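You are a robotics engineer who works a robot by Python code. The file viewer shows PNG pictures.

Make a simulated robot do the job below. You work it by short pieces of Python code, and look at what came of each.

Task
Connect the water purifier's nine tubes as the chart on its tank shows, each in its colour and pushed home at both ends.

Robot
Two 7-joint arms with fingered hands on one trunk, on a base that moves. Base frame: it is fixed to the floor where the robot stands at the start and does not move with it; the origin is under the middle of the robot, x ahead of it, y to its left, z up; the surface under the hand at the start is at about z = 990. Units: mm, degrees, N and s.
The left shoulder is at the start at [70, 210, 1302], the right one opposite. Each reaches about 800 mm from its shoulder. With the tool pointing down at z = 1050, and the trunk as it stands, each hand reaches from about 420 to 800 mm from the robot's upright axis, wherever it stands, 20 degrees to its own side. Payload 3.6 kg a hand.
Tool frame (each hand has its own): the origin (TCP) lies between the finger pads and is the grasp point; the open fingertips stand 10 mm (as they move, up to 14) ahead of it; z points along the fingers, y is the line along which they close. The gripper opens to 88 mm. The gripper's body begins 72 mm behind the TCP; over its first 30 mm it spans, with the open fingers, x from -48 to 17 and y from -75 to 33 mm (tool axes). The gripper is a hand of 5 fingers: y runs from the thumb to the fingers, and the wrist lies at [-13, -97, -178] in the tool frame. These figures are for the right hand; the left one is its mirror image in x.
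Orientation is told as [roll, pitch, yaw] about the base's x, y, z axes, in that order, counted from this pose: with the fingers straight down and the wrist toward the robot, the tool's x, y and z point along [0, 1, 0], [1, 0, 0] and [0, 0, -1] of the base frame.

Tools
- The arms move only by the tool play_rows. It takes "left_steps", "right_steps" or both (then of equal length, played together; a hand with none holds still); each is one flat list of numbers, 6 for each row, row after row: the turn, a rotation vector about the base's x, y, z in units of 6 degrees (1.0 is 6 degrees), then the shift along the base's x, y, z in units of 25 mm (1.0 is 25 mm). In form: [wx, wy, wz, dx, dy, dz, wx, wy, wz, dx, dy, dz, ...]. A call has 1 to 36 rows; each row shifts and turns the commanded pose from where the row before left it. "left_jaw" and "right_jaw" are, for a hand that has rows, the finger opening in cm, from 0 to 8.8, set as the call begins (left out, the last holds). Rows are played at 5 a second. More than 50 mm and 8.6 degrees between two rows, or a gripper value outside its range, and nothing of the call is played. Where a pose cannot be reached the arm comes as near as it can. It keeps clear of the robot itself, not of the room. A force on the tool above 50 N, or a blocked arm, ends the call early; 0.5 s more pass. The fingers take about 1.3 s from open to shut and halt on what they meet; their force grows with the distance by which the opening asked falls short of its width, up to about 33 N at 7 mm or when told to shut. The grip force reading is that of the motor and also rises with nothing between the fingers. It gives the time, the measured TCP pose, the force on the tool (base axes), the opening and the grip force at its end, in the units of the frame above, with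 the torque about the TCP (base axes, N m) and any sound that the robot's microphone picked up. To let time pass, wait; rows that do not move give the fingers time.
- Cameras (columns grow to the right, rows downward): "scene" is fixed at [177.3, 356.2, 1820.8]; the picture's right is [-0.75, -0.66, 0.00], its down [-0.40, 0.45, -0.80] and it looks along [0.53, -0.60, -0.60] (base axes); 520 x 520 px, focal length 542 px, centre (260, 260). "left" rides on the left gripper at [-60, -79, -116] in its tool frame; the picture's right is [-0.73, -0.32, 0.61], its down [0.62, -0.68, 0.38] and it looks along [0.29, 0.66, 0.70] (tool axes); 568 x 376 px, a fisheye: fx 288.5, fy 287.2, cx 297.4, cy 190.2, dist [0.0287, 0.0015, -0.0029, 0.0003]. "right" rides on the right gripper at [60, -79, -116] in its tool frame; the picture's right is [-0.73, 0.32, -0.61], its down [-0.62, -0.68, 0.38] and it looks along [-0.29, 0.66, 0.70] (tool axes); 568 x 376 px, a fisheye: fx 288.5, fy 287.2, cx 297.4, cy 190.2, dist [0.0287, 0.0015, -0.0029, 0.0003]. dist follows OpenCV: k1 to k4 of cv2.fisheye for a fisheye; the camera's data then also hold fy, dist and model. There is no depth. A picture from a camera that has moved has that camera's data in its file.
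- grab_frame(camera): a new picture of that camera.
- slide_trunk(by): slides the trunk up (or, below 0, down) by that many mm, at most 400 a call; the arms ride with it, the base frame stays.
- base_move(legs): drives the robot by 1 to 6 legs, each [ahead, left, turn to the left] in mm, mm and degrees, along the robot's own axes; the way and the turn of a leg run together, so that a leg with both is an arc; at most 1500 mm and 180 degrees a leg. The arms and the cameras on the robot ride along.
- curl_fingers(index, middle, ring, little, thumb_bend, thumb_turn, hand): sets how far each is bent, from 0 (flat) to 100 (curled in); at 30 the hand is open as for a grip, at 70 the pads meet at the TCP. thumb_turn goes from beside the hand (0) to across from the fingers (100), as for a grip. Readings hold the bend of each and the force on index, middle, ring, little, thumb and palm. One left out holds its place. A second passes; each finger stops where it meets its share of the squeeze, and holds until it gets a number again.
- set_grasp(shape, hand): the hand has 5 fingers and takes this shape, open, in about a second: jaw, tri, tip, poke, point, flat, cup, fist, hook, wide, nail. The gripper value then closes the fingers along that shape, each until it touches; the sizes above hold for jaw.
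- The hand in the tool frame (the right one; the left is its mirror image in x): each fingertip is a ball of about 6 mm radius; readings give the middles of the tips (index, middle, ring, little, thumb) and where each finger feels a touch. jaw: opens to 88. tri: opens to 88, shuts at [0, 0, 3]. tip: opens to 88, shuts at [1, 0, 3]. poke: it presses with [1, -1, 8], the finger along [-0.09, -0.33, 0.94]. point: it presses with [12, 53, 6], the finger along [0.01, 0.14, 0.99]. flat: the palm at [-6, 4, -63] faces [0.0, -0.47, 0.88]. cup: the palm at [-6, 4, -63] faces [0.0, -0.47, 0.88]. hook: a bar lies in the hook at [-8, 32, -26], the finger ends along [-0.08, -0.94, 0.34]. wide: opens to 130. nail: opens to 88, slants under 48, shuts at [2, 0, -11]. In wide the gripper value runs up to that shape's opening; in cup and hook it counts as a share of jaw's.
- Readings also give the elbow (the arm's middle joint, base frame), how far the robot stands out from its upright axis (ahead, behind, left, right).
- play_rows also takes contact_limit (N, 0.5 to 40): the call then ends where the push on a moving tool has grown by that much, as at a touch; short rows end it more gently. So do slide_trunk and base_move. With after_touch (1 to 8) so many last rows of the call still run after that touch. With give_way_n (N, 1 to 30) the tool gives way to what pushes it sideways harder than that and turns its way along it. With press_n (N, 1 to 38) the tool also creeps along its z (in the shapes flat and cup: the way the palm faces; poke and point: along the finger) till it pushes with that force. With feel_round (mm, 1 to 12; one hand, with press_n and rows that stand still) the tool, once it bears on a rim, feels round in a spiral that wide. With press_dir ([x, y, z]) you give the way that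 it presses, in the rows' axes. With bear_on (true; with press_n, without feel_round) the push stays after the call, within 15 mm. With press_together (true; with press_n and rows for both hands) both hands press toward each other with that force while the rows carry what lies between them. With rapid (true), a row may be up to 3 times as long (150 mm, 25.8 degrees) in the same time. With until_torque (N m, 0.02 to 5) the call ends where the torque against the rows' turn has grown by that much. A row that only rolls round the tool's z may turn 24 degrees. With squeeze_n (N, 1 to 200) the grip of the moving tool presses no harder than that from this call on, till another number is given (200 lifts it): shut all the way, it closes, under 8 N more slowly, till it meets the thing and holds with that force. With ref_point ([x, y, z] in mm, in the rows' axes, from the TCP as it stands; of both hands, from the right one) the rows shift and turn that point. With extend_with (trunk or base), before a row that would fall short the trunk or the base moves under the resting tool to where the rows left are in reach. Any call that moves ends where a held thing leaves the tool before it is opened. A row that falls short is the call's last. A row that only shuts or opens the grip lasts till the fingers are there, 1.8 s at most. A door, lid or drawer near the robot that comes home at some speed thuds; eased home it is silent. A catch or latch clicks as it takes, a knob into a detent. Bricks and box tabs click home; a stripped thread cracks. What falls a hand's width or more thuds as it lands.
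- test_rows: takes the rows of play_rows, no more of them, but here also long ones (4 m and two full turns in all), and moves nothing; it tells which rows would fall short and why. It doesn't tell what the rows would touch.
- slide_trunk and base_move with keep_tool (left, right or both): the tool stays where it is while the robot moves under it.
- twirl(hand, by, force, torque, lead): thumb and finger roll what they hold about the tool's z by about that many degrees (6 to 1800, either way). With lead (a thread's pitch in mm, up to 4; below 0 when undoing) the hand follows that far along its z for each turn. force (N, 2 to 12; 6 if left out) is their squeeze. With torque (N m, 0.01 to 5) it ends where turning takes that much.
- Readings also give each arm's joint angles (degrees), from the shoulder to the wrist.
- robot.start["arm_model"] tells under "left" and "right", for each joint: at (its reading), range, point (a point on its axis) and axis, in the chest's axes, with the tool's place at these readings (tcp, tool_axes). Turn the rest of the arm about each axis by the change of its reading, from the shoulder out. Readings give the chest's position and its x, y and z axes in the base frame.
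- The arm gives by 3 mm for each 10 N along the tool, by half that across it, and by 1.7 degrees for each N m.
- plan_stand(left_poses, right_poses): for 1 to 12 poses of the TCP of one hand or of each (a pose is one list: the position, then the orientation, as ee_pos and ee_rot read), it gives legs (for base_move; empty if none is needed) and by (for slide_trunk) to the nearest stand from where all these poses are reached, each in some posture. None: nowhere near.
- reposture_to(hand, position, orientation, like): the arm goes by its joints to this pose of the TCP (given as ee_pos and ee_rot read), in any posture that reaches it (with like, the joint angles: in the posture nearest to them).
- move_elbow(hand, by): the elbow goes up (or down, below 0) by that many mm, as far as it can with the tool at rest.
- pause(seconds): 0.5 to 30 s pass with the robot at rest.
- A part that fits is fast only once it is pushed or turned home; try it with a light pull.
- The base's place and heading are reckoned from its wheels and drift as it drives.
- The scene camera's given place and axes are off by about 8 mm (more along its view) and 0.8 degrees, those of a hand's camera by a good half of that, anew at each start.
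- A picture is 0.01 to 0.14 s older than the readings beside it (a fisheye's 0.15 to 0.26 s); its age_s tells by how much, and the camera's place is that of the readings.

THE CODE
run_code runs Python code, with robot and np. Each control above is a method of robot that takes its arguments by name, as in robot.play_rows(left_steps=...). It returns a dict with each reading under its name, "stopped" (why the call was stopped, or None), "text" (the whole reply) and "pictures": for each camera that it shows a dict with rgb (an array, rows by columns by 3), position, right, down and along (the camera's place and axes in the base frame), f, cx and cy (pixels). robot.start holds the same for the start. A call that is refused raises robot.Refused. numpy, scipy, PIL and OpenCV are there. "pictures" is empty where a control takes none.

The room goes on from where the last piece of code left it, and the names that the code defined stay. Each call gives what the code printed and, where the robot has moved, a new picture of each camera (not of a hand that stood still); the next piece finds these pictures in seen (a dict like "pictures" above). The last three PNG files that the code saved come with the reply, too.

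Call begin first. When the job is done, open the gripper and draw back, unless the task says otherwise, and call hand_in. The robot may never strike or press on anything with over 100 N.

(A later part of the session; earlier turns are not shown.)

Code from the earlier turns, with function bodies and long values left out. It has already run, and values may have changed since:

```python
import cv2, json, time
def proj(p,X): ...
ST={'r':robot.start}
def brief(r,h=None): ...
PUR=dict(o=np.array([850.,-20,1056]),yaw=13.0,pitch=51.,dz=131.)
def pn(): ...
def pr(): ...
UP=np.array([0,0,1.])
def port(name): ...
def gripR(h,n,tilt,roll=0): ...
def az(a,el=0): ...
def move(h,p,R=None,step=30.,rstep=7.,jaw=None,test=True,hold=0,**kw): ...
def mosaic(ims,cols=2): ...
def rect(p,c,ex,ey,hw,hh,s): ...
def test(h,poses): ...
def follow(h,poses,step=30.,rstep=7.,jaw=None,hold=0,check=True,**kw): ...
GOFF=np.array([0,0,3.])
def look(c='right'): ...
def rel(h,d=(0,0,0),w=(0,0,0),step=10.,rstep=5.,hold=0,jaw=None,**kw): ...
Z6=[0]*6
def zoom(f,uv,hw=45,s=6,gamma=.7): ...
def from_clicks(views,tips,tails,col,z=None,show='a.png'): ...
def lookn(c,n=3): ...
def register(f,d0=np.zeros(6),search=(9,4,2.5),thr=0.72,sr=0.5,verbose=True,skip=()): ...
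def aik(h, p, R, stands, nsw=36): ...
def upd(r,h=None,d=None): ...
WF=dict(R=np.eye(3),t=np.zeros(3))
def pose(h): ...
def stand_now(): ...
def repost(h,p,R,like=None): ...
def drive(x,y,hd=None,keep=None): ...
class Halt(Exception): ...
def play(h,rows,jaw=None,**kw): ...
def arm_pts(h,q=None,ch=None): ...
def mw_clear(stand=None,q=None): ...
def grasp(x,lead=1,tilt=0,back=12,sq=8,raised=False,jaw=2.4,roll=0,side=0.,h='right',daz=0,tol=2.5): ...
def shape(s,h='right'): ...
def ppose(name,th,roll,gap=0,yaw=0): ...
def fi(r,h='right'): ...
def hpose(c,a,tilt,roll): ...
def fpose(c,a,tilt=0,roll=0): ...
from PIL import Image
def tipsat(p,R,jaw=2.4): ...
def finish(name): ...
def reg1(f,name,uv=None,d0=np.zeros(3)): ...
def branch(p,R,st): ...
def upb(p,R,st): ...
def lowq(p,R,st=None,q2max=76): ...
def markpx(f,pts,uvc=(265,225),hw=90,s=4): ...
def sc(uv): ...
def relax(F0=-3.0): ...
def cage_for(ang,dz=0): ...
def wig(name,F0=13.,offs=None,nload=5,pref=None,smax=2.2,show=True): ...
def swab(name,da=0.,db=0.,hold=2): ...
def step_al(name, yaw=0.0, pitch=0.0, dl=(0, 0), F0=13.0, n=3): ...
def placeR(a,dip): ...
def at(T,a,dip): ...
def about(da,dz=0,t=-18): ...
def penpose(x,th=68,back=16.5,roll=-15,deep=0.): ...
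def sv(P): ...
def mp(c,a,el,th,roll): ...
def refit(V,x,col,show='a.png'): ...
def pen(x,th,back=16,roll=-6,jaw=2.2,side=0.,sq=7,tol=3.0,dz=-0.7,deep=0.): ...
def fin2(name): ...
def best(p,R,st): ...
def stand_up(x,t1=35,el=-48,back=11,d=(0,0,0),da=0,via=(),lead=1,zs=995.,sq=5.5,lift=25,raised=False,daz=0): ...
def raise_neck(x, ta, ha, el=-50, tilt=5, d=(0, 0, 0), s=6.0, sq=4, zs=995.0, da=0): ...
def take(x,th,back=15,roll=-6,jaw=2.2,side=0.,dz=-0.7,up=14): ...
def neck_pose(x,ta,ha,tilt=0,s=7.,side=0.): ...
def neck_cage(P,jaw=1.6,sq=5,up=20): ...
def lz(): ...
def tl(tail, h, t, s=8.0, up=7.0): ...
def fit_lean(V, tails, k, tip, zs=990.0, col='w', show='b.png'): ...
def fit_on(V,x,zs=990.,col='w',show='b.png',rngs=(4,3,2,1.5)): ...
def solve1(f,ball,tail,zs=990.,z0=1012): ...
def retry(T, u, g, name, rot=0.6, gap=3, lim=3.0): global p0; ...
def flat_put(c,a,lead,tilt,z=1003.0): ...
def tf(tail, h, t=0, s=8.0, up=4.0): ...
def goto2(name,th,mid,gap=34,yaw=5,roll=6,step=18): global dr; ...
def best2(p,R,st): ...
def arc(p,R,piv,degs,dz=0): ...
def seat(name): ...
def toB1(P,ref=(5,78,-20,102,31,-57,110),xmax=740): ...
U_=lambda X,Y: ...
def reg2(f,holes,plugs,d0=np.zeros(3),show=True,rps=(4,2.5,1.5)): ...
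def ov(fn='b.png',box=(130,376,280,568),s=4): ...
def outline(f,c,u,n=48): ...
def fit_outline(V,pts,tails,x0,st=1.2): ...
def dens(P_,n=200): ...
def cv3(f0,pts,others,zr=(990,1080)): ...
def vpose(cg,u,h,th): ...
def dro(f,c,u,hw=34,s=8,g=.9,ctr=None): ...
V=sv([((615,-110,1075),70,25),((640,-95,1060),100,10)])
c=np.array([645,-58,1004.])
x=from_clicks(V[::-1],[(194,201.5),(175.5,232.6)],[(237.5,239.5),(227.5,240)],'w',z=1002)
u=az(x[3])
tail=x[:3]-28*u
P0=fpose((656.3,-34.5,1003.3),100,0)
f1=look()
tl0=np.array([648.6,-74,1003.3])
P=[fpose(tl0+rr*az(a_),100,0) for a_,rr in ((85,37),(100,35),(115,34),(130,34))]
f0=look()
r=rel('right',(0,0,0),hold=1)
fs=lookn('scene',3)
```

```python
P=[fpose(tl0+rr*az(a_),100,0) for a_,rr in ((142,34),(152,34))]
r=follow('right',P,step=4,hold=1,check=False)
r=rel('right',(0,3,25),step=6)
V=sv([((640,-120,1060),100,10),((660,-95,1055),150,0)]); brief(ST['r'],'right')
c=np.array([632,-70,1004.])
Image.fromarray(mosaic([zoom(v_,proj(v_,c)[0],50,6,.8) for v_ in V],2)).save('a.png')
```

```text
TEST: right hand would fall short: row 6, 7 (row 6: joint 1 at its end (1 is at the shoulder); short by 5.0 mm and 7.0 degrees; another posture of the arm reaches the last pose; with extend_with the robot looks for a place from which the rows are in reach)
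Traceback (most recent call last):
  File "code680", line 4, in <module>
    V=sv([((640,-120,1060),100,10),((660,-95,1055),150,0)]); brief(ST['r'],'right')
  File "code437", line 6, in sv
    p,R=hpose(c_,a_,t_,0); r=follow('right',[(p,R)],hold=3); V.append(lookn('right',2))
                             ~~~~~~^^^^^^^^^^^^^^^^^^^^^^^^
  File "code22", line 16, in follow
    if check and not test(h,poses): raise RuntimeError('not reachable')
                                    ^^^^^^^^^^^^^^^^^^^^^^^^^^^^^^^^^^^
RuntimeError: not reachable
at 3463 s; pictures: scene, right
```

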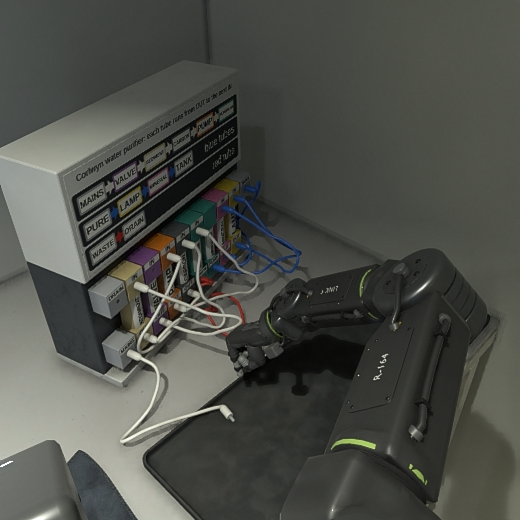

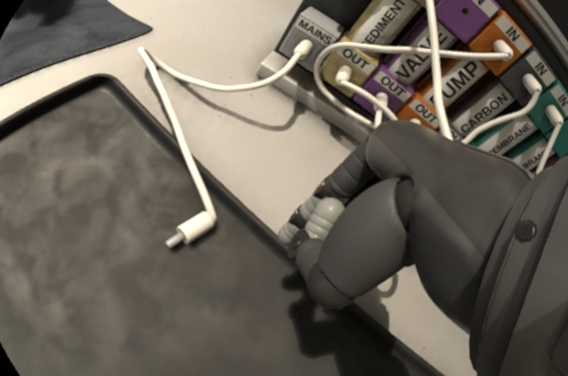

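```python
Va=lookn('right',2)
r=follow('right',[hpose((610,-190,1075),55,10,0)],hold=1); brief(r,'right')
for i in range(3):
    if r['right_joint angles'][1]<80: break
    r=upd(robot.move_elbow(hand='right',by=-90)); brief(r,'right')
```

```text
right pos [591.2, -207.5, 1079.9] rot [10.2, 0.0, -37.2] F [1.0, -0.6, 0.0] open 0.2 grip 0.0 q [-31.0, 114.9, -26.1, 91.4, 1.7, -4.4, 145.5] elbow [318.9, -102.9, 1480.1]
stopped None base [182.9, 393.3, -2.1] out [463.0, 267.0, 479.0, 653.0] chest [185.1, 395.3, 1392.1]
right pos [591.6, -207.4, 1079.9] rot [10.1, 0.2, -37.1] F [-0.2, 0.1, 0.0] open 0.2 grip 0.0 q [26.6, 96.7, -58.9, 91.6, 68.3, -23.4, 56.0] elbow [242.8, -124.9, 1405.9]
stopped None base [182.9, 393.3, -2.1] out [463.0, 267.0, 479.0, 653.0] chest [183.2, 393.9, 1387.9]
right pos [592.1, -206.5, 1076.9] rot [10.0, 0.2, -37.1] F [0.3, -0.3, -0.6] open 0.2 grip 0.1 q [129.1, 101.1, -146.9, 91.2, 64.4, -36.4, 44.6] elbow [216.0, -120.0, 1346.6]
stopped None base [182.9, 393.3, -2.1] out [464.0, 267.0, 480.0, 653.0] chest [184.6, 394.1, 1392.0]
right pos [592.1, -206.7, 1077.4] rot [10.1, 0.1, -37.1] F [0.3, 0.4, 0.3] open 0.2 grip 0.0 q [129.0, 101.1, -146.8, 91.2, 64.4, -36.3, 44.6] elbow [216.0, -120.0, 1346.6]
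stopped None base [182.9, 393.3, -2.1] out [463.0, 267.0, 479.0, 653.0] chest [184.3, 394.0, 1392.0]
at 3470 s; pictures: scene, right
```

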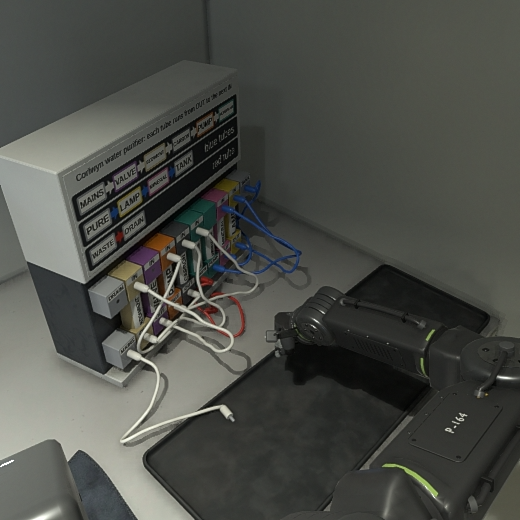

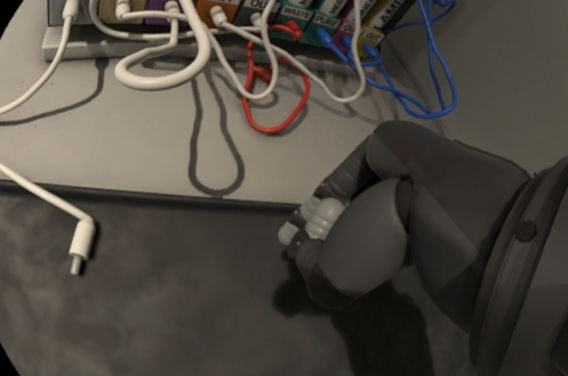

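```python
def topost(P,br=1,swz=1310,do=True,xmax=740,zmin=1050):
    q,M,el=aik('right',*P,[stand_now()],72); q=q[0,:,br]; M=M[0,:,br]; el=el[0]
    c_=np.abs(el[:,2]-swz)+1e3*(M<10)+1e3*(q[:,1]>85)+1e3*(q[:,2]>20)+1e3*(q[:,1]<15); j=c_.argmin(); q1=q[j]
    q0=np.array(ST['r']['right_joint angles'],float); A=np.array([arm_pts('right',q0+t*(q1-q0))[-1] for t in np.linspace(0,1,11)])
    print('q',q1.round(),'margin',M[j].round(),'el',el[j].round(),'tcp max x',A[:,0].max().round(),'min z',A[:,2].min().round(),'y',A[:,1].min().round(),A[:,1].max().round())
    if not do or c_[j]>900 or A[:,0].max()>xmax or A[:,2].min()<zmin: print('not done'); return None
    r=repost('right',*P,like=q1); brief(r,'right'); return r
r=rel('right',(-10,0,45),step=15)
r=topost(hpose((620,-110,1115),95,5,0))
```

```text
q [-30.  75.  26.  96.  87. -51.  -9.] margin 30.0 el [ 236. -111. 1318.] tcp max x 675.0 min z 1117.0 y -196.0 -77.0
not done
at 3472 s; pictures: scene, right
```

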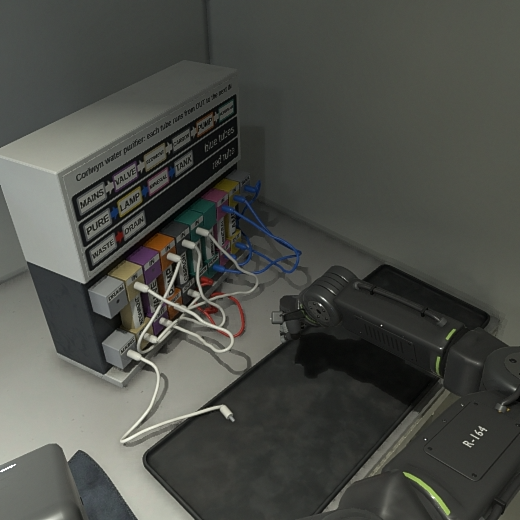

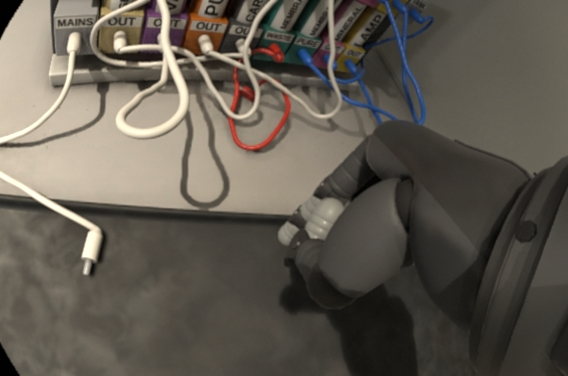

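```python
for PP in (hpose((630,-30,1120),110,-5,0),hpose((630,0,1120),130,-10,0),hpose((620,0,1130),100,-5,0),hpose((620,-60,1130),60,10,0)):
    topost(PP,do=False)
```

```text
q [-18.  73.  14. 110.  72. -54.  -7.] margin 27.0 el [ 249. -108. 1304.] tcp max x 675.0 min z 1122.0 y -188.0 -14.0
not done
q [-14.  74.   9. 111.  81. -53. -28.] margin 28.0 el [ 257. -108. 1306.] tcp max x 667.0 min z 1122.0 y -188.0 8.0
not done
q [-19.  72.  15. 120.  59. -59.  16.] margin 22.0 el [ 247. -107. 1301.] tcp max x 670.0 min z 1125.0 y -188.0 15.0
not done
q [-32.  72.  27. 116.  50. -60.  57.] margin 21.0 el [ 227. -108. 1309.] tcp max x 679.0 min z 1125.0 y -189.0 -25.0
not done
at 3472 s; pictures: none, as the robot has not moved
```

```python
def bq(P,st):
    q,M,el=aik('right',*P,[np.array(st,float)],48); M=M[0,:,1].copy(); q=q[0,:,1]; el=el[0]
    M[(el[:,2]<1130)|(q[:,2]>25)|(q[:,1]<12)|(q[:,1]>85)]=-50; j=M.argmax(); return round(M[j]),q[j].round().astype(int).tolist()
for st in ([181,396,0,1395],[181,320,0,1395],[181,320,0,1435],[181,258,0,1395],[160,280,0,1435],[181,200,0,1435]):
    print(st,bq(hpose((635,-70,1003),168,3,0),st),bq(hpose((635,-70,1003),168,18,0),st)[0],bq(hpose((690,0,1185),100,0,0),st)[0],[bq(ppose(n,60,6,10,5),st)[0] for n in ('U2','U0')],bq(hpose((812,-22,1160),13,58,0),st)[0])
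```

```text
[181, 396, 0, 1395] (12, [72, 62, -112, 49, 150, -69, -113]) -50 31 [33, 18] 24
[181, 320, 0, 1395] (24, [72, 66, -106, 70, 139, -57, -98]) 7 30 [22, 10] 16
[181, 320, 0, 1435] (23, [58, 62, -93, 63, 135, -58, -101]) 5 32 [27, 15] 25
[181, 258, 0, 1395] (31, [72, 65, -105, 81, 133, -49, -87]) 16 26 [15, 8] 9
[160, 280, 0, 1435] (27, [64, 58, -100, 64, 137, -54, -97]) 9 33 [25, 13] 22
[181, 200, 0, 1435] (36, [57, 59, -91, 82, 120, -45, -78]) 22 25 [15, 5] 9
at 3472 s; pictures: none, as the robot has not moved
```

```python
r=drive(168,296,0,keep='left'); r=upd(robot.slide_trunk(by=35,keep_tool='left')); brief(r,'right'); brief(r,'left'); print(mw_clear())
r=topost(hpose((630,-70,1140),110,0,0),swz=1350)
```

```text
base [ 166.   302.2    0.1 1389.5] None
right pos [565.1, -304.7, 1137.4] rot [10.1, 0.1, -37.1] F [0.0, 0.9, 0.8] open 0.2 grip 0.1 q [122.3, 105.3, -130.7, 96.3, 66.4, -45.6, 40.0] elbow [177.6, -215.1, 1360.8]
stopped None base [164.6, 299.9, -1.8] out [476.0, 267.0, 536.0, 653.0] chest [167.8, 295.5, 1407.0]
left pos [584.5, 354.2, 1465.8] rot [-17.2, -33.4, -65.9] F [-0.5, 0.0, -0.1] open 18.8 grip 0.0 q [86.4, 59.7, -56.9, 117.3, 126.3, -48.3, -6.6] elbow [427.1, 753.8, 1413.9]
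stopped None base [164.6, 299.9, -1.8] out [476.0, 267.0, 536.0, 653.0] chest [167.8, 295.5, 1407.0]
193.1234084550497
q [  2.  80. -12. 112.  74. -49.   5.] margin 32.0 el [ 267. -206. 1350.] tcp max x 650.0 min z 1140.0 y -287.0 -74.0
right pos [616.1, -87.4, 1143.2] rot [0.0, 0.2, 17.9] F [-0.1, -0.1, -0.2] open 0.2 grip 0.0 q [72.9, 88.8, -83.8, 114.9, 79.1, -43.7, 9.6] elbow [256.4, -223.3, 1373.9]
stopped None base [164.6, 299.9, -1.8] out [504.0, 267.0, 535.0, 580.0] chest [169.0, 296.1, 1381.9]
at 3480 s; pictures: scene, right
```

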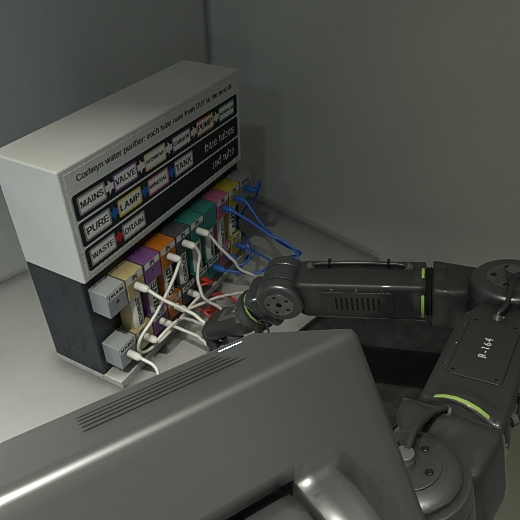

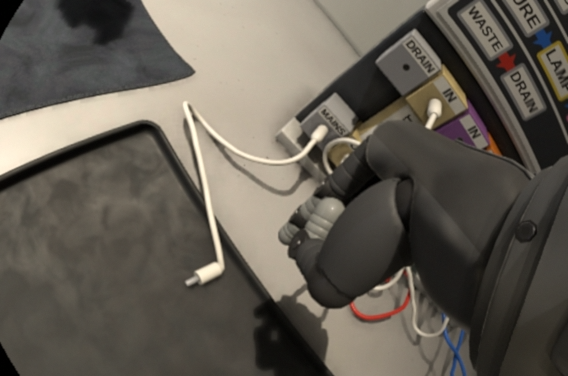

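```python
r=upd(robot.slide_trunk(by=48,keep_tool='both')); brief(r,'right')
play('right',[Z6],squeeze_n=200); shape('tip'); play('right',[Z6]*2,jaw=2.1)
r=follow('right',[hpose((715,0,1130),50,35,0)],hold=3); brief(r,'right')
f=lookn('right',3); g,d,obs=register(f,np.zeros(6),search=(9,4,2.5))
g2,d2=reg2(f,{o[0]:o[1] for o in obs},{'U1':'w','U3':'w','L0':'w'},d0=d[:3])
```

```text
right pos [615.6, -87.2, 1143.2] rot [0.0, 0.2, 17.9] F [-0.1, 0.1, -0.3] open 0.2 grip 0.0 q [69.6, 87.9, -84.4, 113.9, 76.7, -40.3, 10.5] elbow [257.4, -220.7, 1392.6]
stopped None base [164.6, 299.9, -1.8] out [503.0, 267.0, 538.0, 579.0] chest [166.2, 296.8, 1402.6]
right pos [701.7, -23.5, 1131.5] rot [35.1, -0.2, -42.1] F [-0.2, 0.5, -0.3] open 22.9 grip 0.0 q [57.4, 73.1, -78.5, 114.5, 25.8, -47.7, 118.8] elbow [324.2, -201.9, 1346.3]
stopped None base [164.6, 299.9, -1.8] out [572.0, 267.0, 539.0, 564.0] chest [167.8, 297.3, 1406.6]
reg right [ 0.83  0.72 -0.8  -0.15 -0.03  0.09] {'U0': 0.01, 'U2': 0.01}
reg2 [ 1.24  0.71 -0.35] cost 3.6 {'U1': 20, 'U3': 19, 'L0': 20}
at 3486 s; pictures: scene, right, c.png
```

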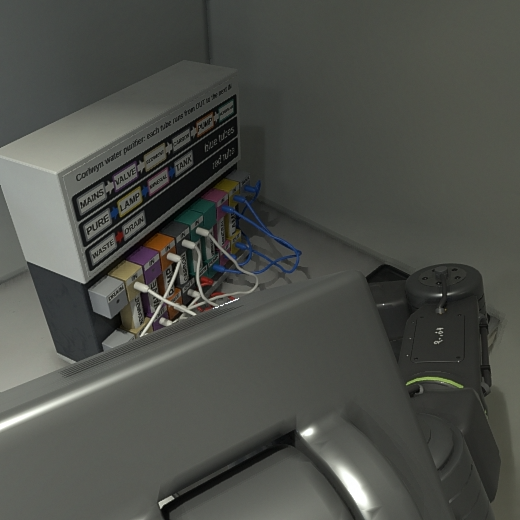

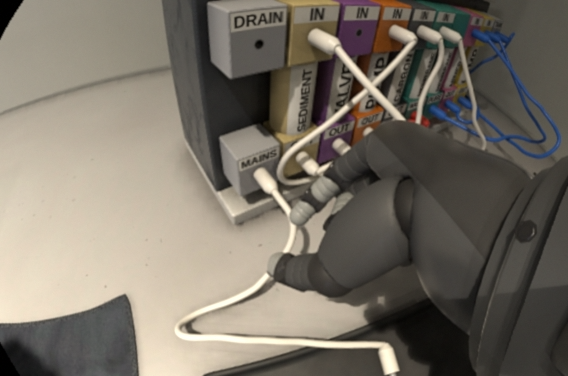

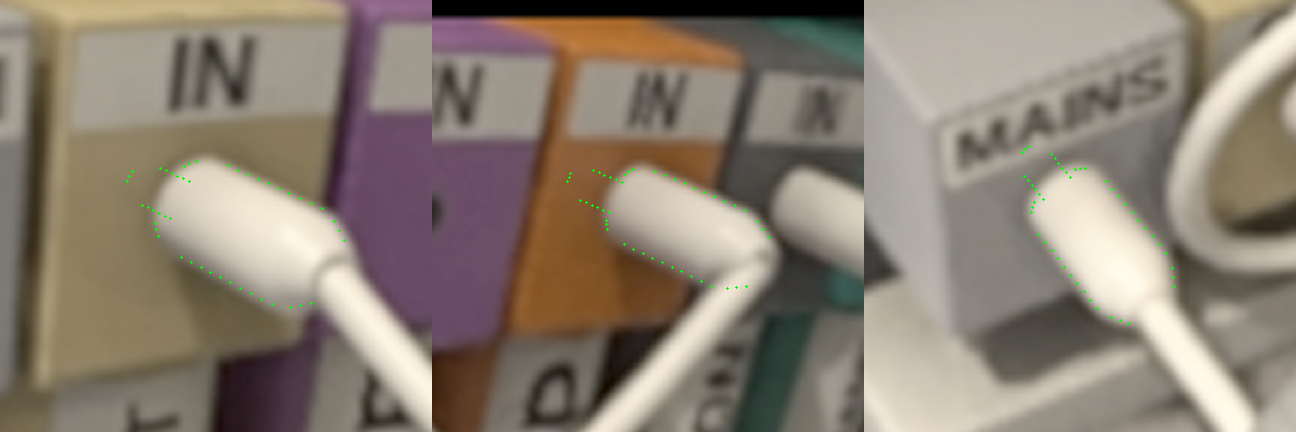

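```python
WF['t']=WF['t']+np.array([1.0,0.7,0])
im=rect(g2,port('U0'),pr(),-UP,45,45,8); 
for k in range(-40,41,10): cv2.line(im,(0,360+8*k),(12,360+8*k),(0,255,0),1); cv2.putText(im,str(-k),(14,364+8*k),0,0.45,(0,255,0),1); cv2.line(im,(360+8*k,720),(360+8*k,708),(0,255,0),1)
Image.fromarray(im).save('b.png')
V=sv([((660,-60,1080),110,0),((655,-85,1050),160,0)]); brief(ST['r'],'right')
c=np.array([635,-68,1004.])
Image.fromarray(mosaic([zoom(v_,proj(v_,c)[0],50,6,.8) for v_ in V],2)).save('a.png')
```

```text
right pos [639.0, -105.7, 1054.1] rot [-0.2, -0.2, 68.2] F [-0.7, -0.4, -0.5] open 22.9 grip 0.0 q [63.8, 69.3, -86.5, 75.8, 126.6, -55.6, -83.2] elbow [343.0, -197.4, 1347.9]
stopped None base [164.6, 299.9, -1.8] out [543.0, 267.0, 538.0, 559.0] chest [169.2, 296.5, 1403.3]
at 3491 s; pictures: scene, right, b.png, a.png
```

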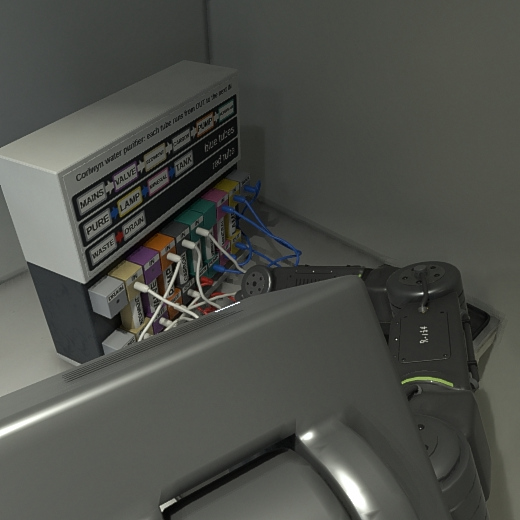

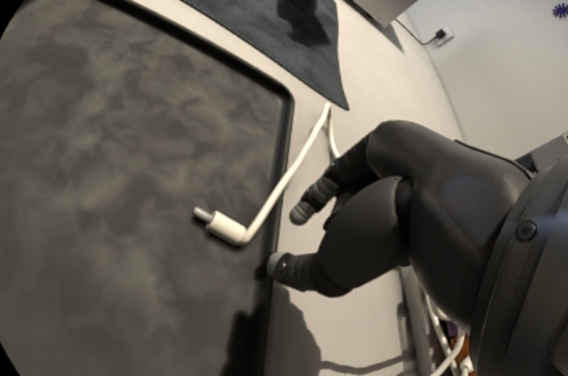

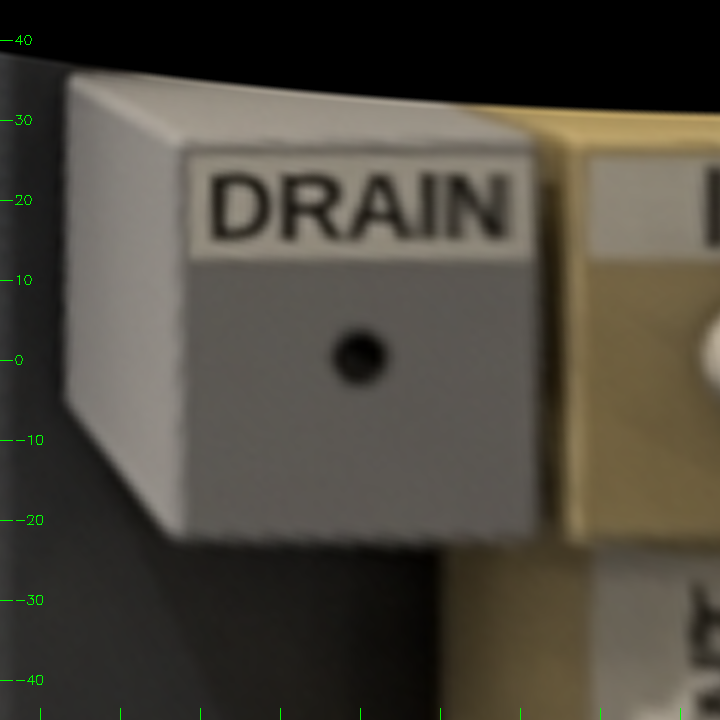

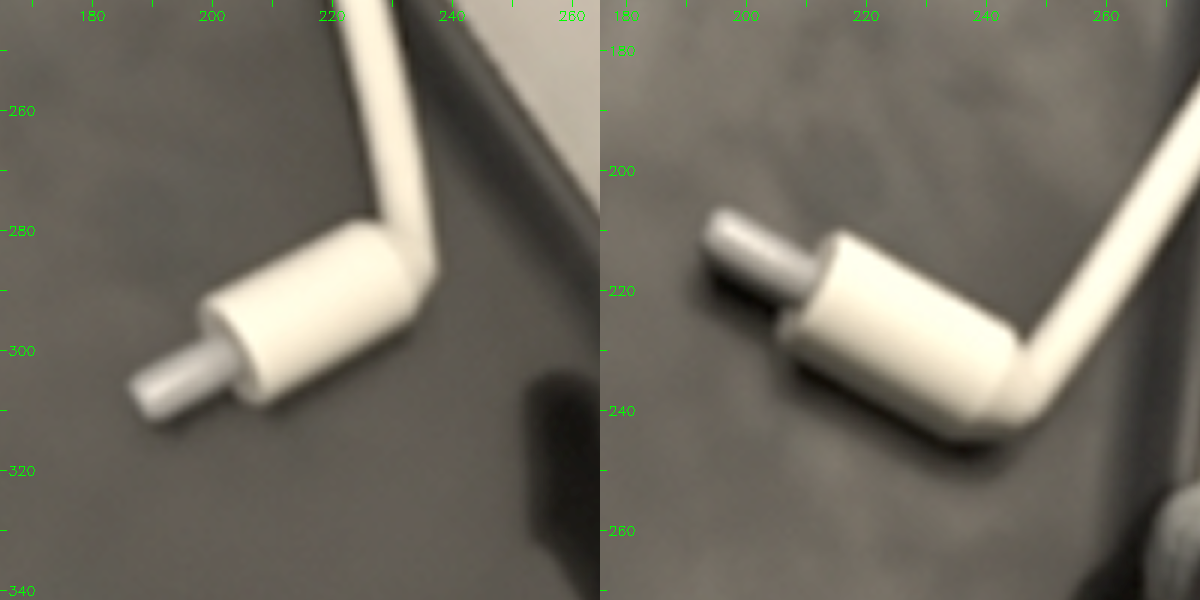

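```python
x=from_clicks(V[::-1],[(193,208.5),(186.5,309.5)],[(245,238),(234,285.5)],'w',z=1002)
for t_ in (3,8,12):
    u=az(x[3]); Rg=gripR('right',u,t_,0); pg=x[:3]-15.5*u-Rg@GOFF; print(t_,bq((pg,Rg),stand_now()),test('right',[(pg+UP*30,Rg),(pg,Rg)]),np.round(tipsat(pg,Rg,2.0)).tolist())
```

```text
len 40.2 plug [625.8 -67.6 999.1 167.7   0.5] [46, 47] 0.31
3 (24, [69, 61, -103, 65, 139, -57, -98]) True [[638.0, -53.0, 999.0], [651.0, -56.0, 999.0], [637.0, -87.0, 999.0]]
8 (18, [73, 57, -112, 59, 146, -62, -99]) True [[638.0, -53.0, 1000.0], [651.0, -56.0, 998.0], [637.0, -87.0, 999.0]]
12 (13, [71, 54, -108, 53, 144, -68, -97]) True [[638.0, -53.0, 1001.0], [651.0, -56.0, 998.0], [637.0, -87.0, 999.0]]
at 3491 s; pictures: scene, a.png
```

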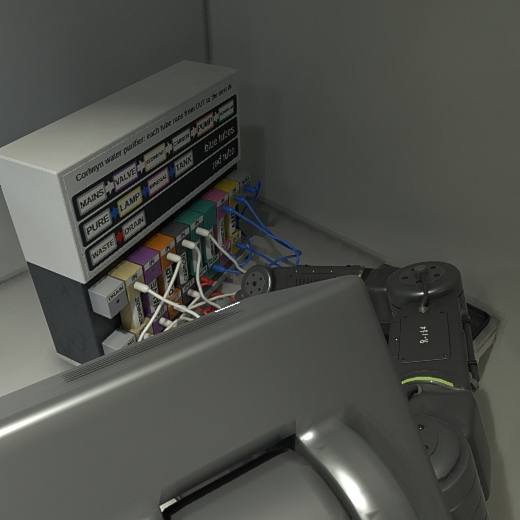

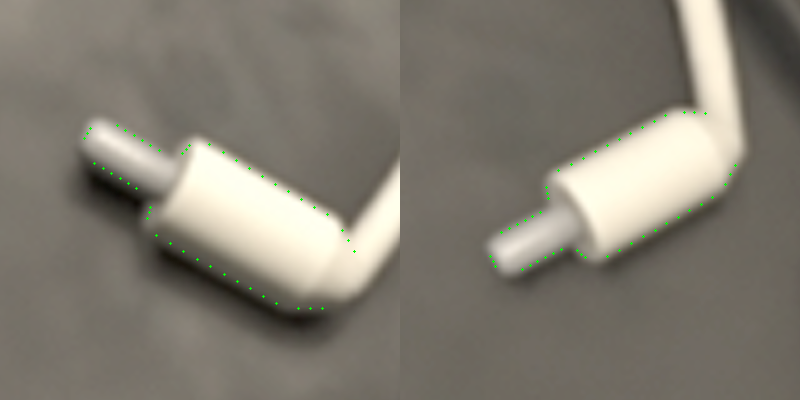

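```python
x1=from_clicks([V[1]],[(193,208.5)],[(245,238)],'w',z=1001,show=None)
x=np.r_[(x[:2]+2*x1[:2])/3,1001.5,167.7,0]
try:
    r=grasp(x,lead=1,tilt=8,back=15.5,sq=7,jaw=2.0)
except Halt as e: print('HALT',e)
f0=look()
r=rel('right',(0,0,22),step=6,hold=2); fi(r); f1=lookn('right',2)
Image.fromarray(mosaic([zoom(f,(280,230),50,6,.55) for f in (f0,f1)],2)).save('a.png')
```

```text
len 40.5 plug [ 625.2  -68.5 1001.   167.    -0. ] [46] 0.28
touch z 1005.8 want 1004.5 None
pos [625.5, -90.0, 1006.0] rot [8.2, 0.2, 75.7] F [0.36, -0.35, 2.9] M [-0.09, 0.0, 0.04] open 7.9 grip 7.3 ff [6.8, 0.0, 0.0, 0.0, 8.7, 0.0] tips [[1.0, 10.4, 3.7], [-7.0, -1.6, -49.0], [-1.0, -11.4, 3.6]] stop None [('right_touch', [[0.3, 5.7, 3.5], None, None, None, [-0.9, -9.4, 4.2]])]
t 3499.0 open 7.9 ff [6.9, 0.0, 6.9] tips [[1.0, 10.4, 3.7], [-7.0, -1.6, -49.0], [-1.0, -11.4, 3.6]] F [-0.29, 0.29, 0.32] touch [[0.0, 6.7, 3.3], [0.0, -7.5, 3.0]]
at 3499 s; pictures: scene, right, a.png
```

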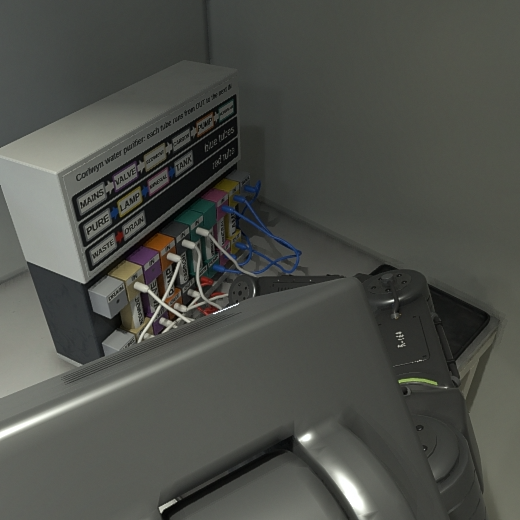

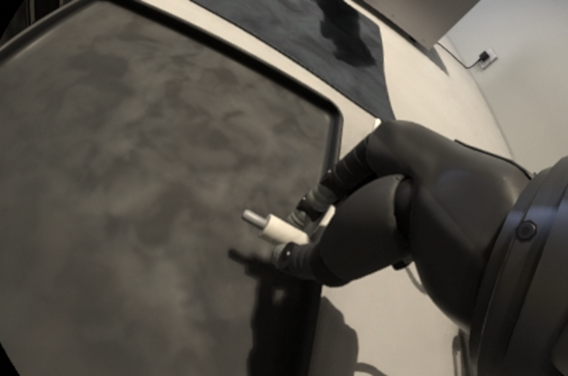

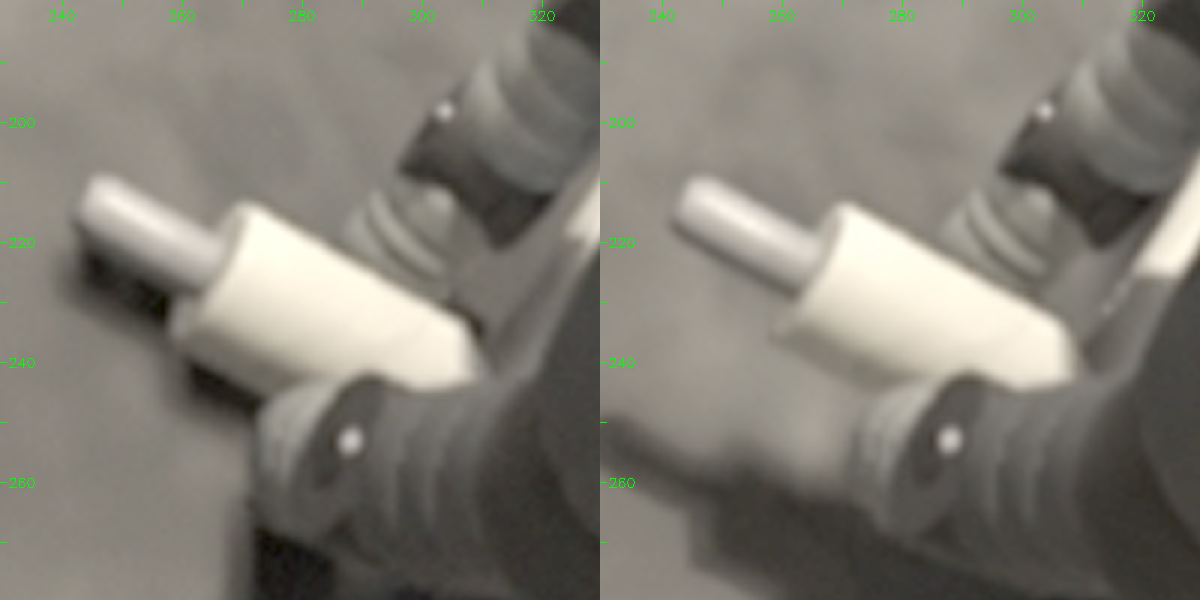

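```python
P=[hpose((652,-50,1085),160,2,0),hpose((680,-10,1150),142,0,0),hpose((692,10,1188),122,0,0)]
r=follow('right',P,step=14,rstep=5,hold=2); fi(r); brief(r,'right')
fl=ov(); f1=lookn('right',2); Image.fromarray(zoom(f1,(280,230),50,7,.55)).save('a.png')
```

```text
t 3502.8 open 7.9 ff [6.9, 0.0, 6.8] tips [[1.0, 10.4, 3.7], [-7.0, -1.6, -49.0], [-1.0, -11.4, 3.6]] F [-0.11, 0.01, -0.28] touch [[0.5, 6.0, 3.8], [0.0, -8.3, 2.8]] 
right pos [678.6, -10.5, 1188.6] rot [-0.1, 0.2, 30.0] F [-0.4, 0.3, 1.0] open 7.9 grip 7.0 q [83.1, 72.3, -88.5, 106.6, 84.3, -48.9, 3.3] elbow [337.5, -204.0, 1391.3]
stopped None base [164.6, 299.9, -1.8] out [569.0, 267.0, 539.0, 559.0] chest [167.6, 297.9, 1406.5]
at 3503 s; pictures: scene, right, b.png, a.png
```

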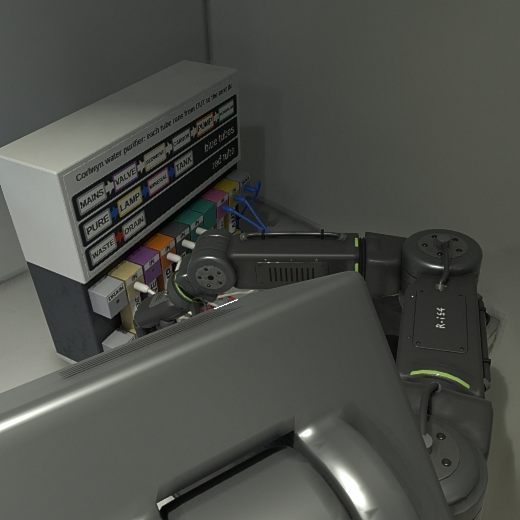

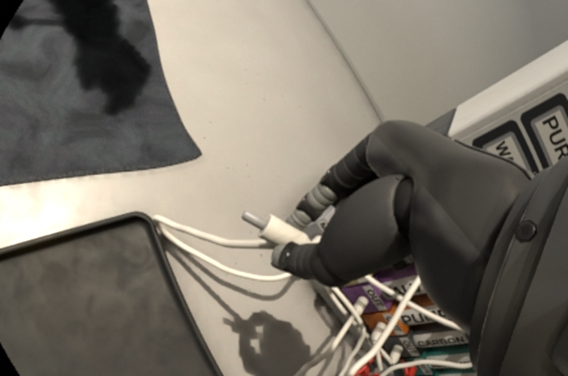

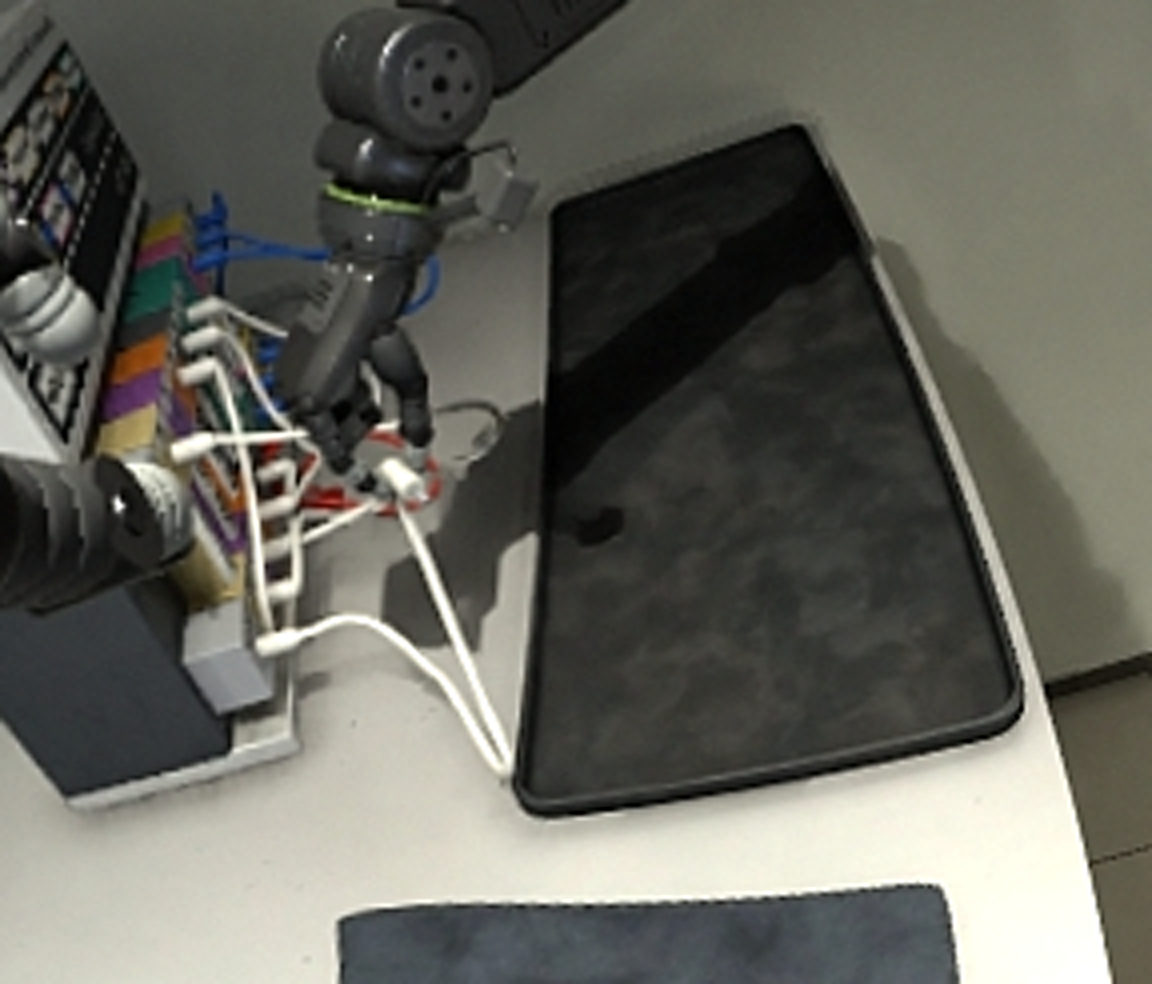

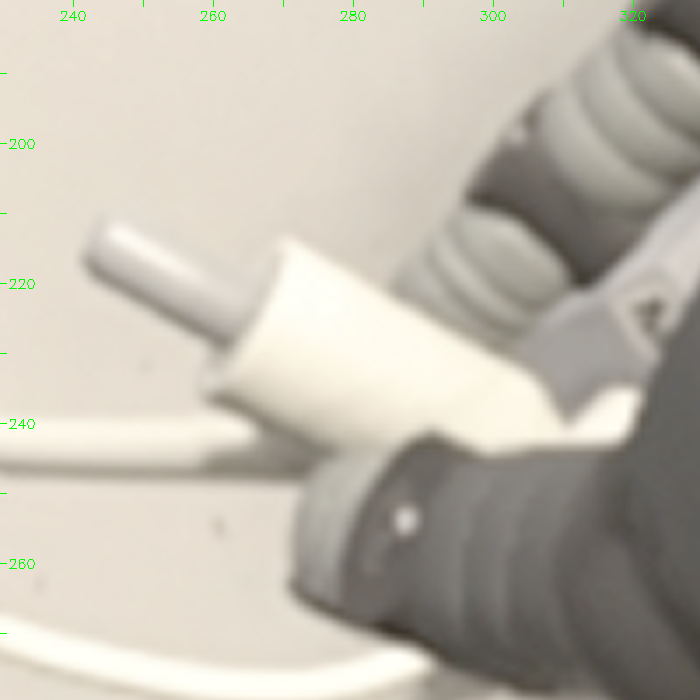

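```python
yw=PUR['yaw']; cD=port('U0')-12*pr()-21*pn(); cD[2]=1148
P=[hpose((700,10,1190),80,5,0),hpose((730,0,1182),40,15,0),hpose((765,-12,1165),yw,26,0),hpose(cD-22*pn(),yw,28,0)]
r=follow('right',P,step=14,rstep=6,hold=3); fi(r); brief(r,'right')
fl=ov(); f1=lookn('right',2); Image.fromarray(zoom(f1,(260,230),60,7,.6)).save('a.png')
```

```text
t 3508.4 open 7.9 ff [6.8, 0.0, 6.8] tips [[0.9, 10.1, 2.8], [-7.0, -1.6, -49.0], [-1.0, -11.4, 3.6]] F [0.06, -0.27, -0.15] touch [[-0.4, 6.6, 2.9], [-0.6, -7.9, 3.0]] 
right pos [779.1, -41.1, 1148.4] rot [27.6, -0.3, -79.4] F [0.0, -0.7, 0.1] open 7.9 grip 6.9 q [95.4, 46.5, -116.9, 93.7, 45.1, -75.0, 149.0] elbow [451.6, -128.0, 1413.7]
stopped None base [164.6, 299.9, -1.8] out [637.0, 267.0, 540.0, 491.0] chest [169.0, 297.6, 1406.9]
at 3508 s; pictures: scene, right, b.png, a.png
```

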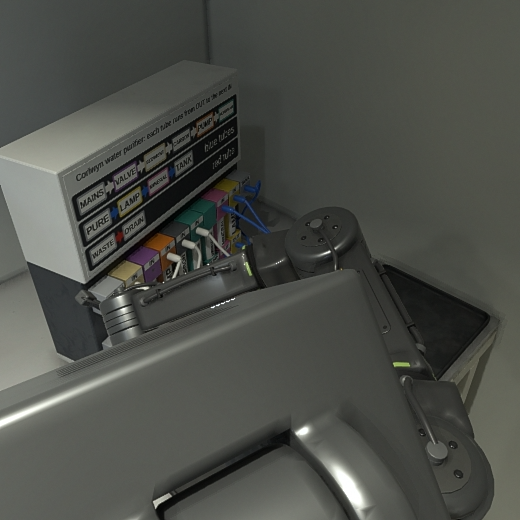

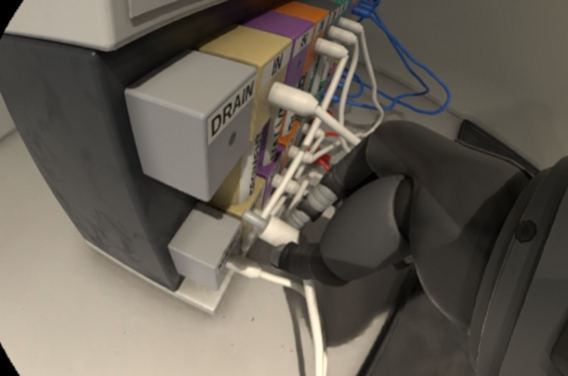

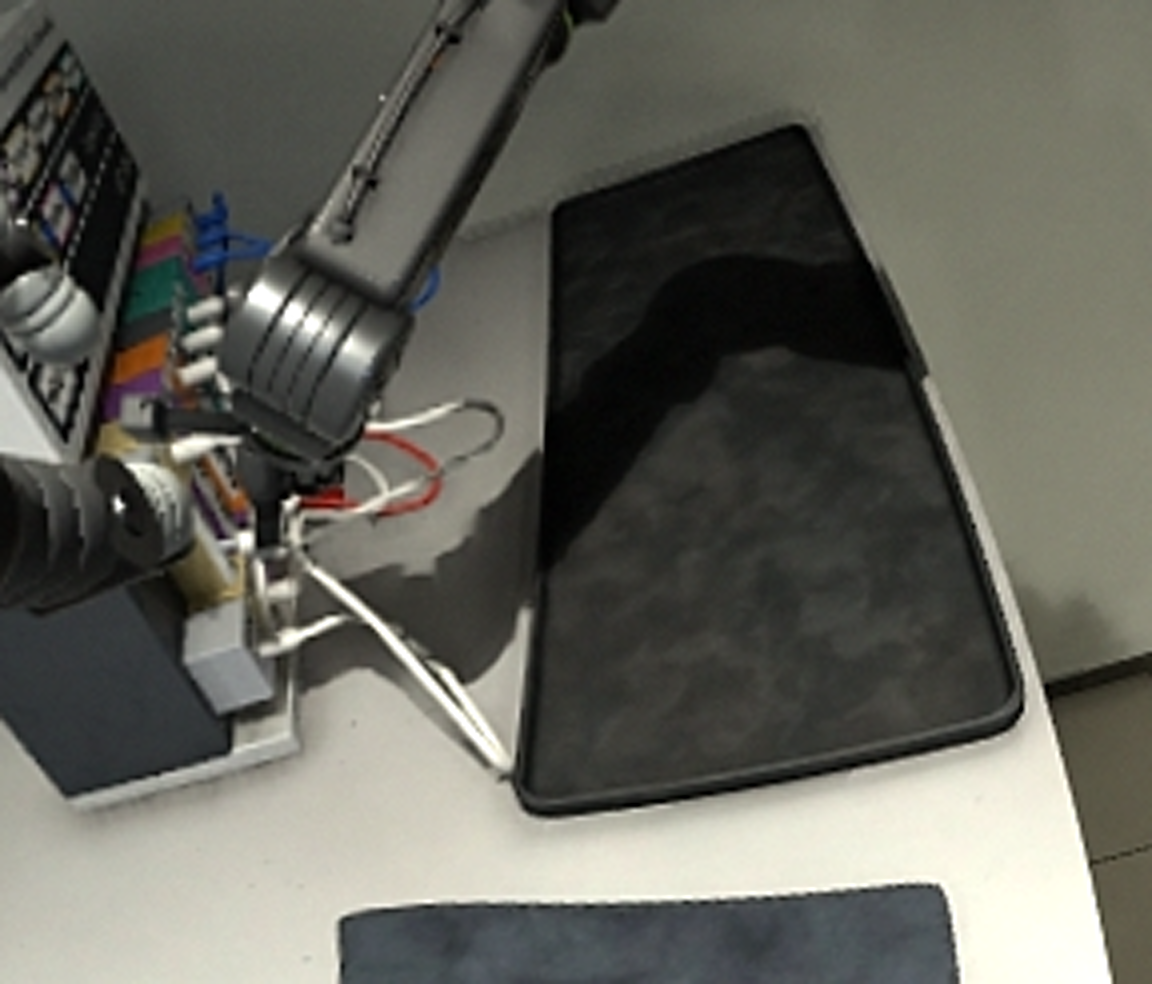

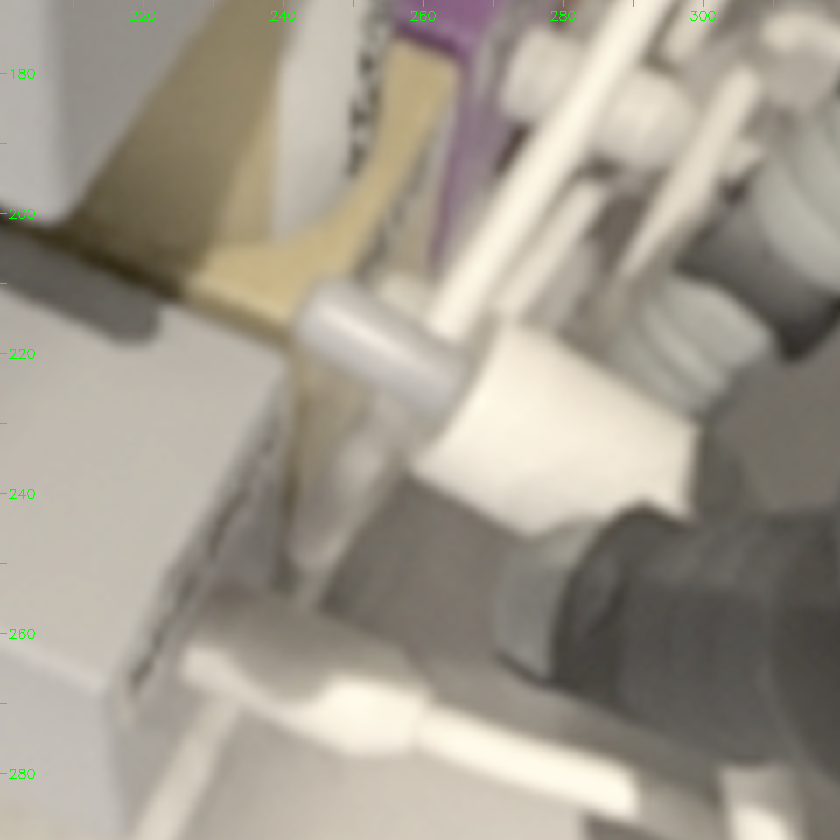

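```python
cE=cD.copy(); cE[2]=1162.5
P=[hpose(cD,yw,28,0),hpose(cE,yw,32,0),hpose(cE,yw,46,0),hpose(cE,yw,60,0)]
print(test('right',P)); print([bq(p_,stand_now()) for p_ in P])
```

```text
True
[(13, [100, 40, -126, 87, 51, -68, 150]), (14, [103, 42, -128, 90, 49, -67, 155]), (10, [86, 51, -108, 96, 25, -71, 162]), (20, [19, 15, -6, 99, -20, -61, 109])]
at 3508 s; pictures: scene
```

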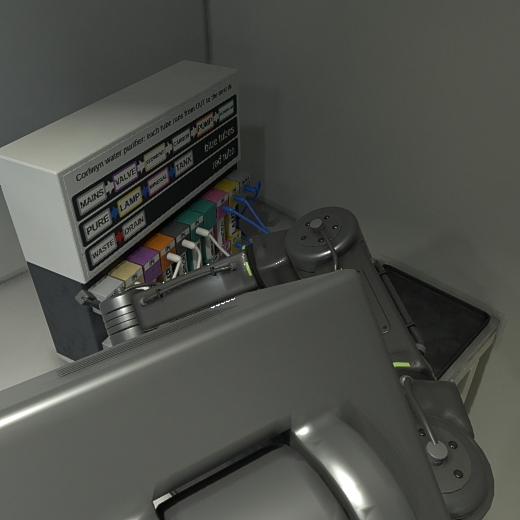

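```python
fs=[]
for k,PP in enumerate(P):
    r=move('right',*PP,step=3,rstep=2.5,contact_limit=3,test=False,hold=1); fi(r); fs.append(look())
    if r['stopped']: break
brief(r,'right')
Image.fromarray(mosaic([zoom(f,(270,228),50,5,.6) for f in fs],2)).save('a.png')
```

```text
t 3510.4 open 7.9 ff [6.5, 0.0, 6.8] tips [[0.9, 10.1, 2.8], [-7.0, -1.6, -49.0], [-1.0, -11.4, 3.6]] F [-0.3, 0.4, -0.8] touch [[0.4, 5.3, 3.8], [-0.2, -8.0, 3.3]] 
t 3511.8 open 7.3 ff [5.0, 0.1, 4.8] tips [[0.6, 7.9, 2.5], [-7.0, -1.6, -49.0], [-0.9, -9.6, 2.4]] F [0.0, 0.0, -0.3] touch [[0.5, 5.5, 3.4], [0.2, -9.2, 1.8]] 
pos [799.3, -35.3, 1164.4] rot [46.3, 0.0, -79.1] F [0.7, 0.6, -0.2] M [-0.01, 0.0, 0.0] open 0.1 grip 3.1 ff [0.0, 0.1, 0.0, 0.0, 0.0, 0.1] tips [[1.0, 6.5, 3.1], [-6.5, -3.1, -39.8], [0.1, -5.9, 1.4]] stop stopped in row 7 (right hand): the held thing left the tool; the commanded pose is now the measured one []
Traceback (most recent call last):
  File "code693", line 3, in <module>
    r=move('right',*PP,step=3,rstep=2.5,contact_limit=3,test=False,hold=1); fi(r); fs.append(look())
  File "code11", line 22, in move
    return play(h,rows+[[0]*6]*hold,jaw,**kw)
  File "code91", line 13, in play
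    if 'by as much as was asked' not in r['stopped'] and 'feel_round' not in kw: hand_info(r,h); raise Halt(r['stopped'])
                                                                                                 ^^^^^^^^^^^^^^^^^^^^^^^^
Halt: stopped in row 7 (right hand): the held thing left the tool; the commanded pose is now the measured one
at 3514 s; pictures: scene, right
```

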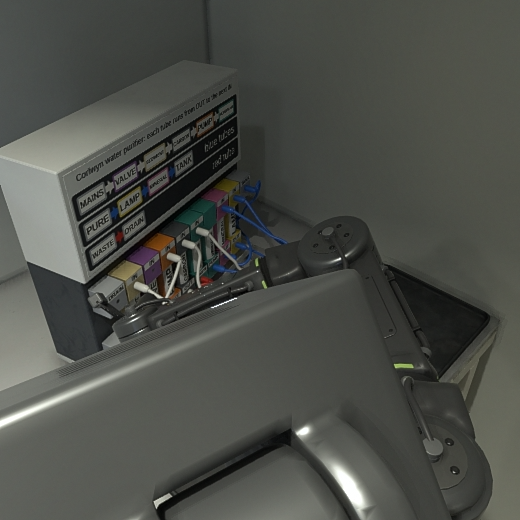

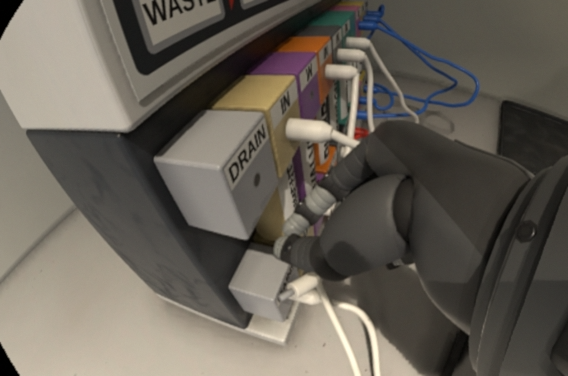

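```python
f=lookn('right',3)
Image.fromarray(mosaic([zoom(f_,(270,228),50,5,.6) for f_ in fs]+[zoom(f,(295,285),50,5,.7)],3)).save('a.png')
fl=ov()
```

```text
at 3514 s; pictures: a.png, b.png
```

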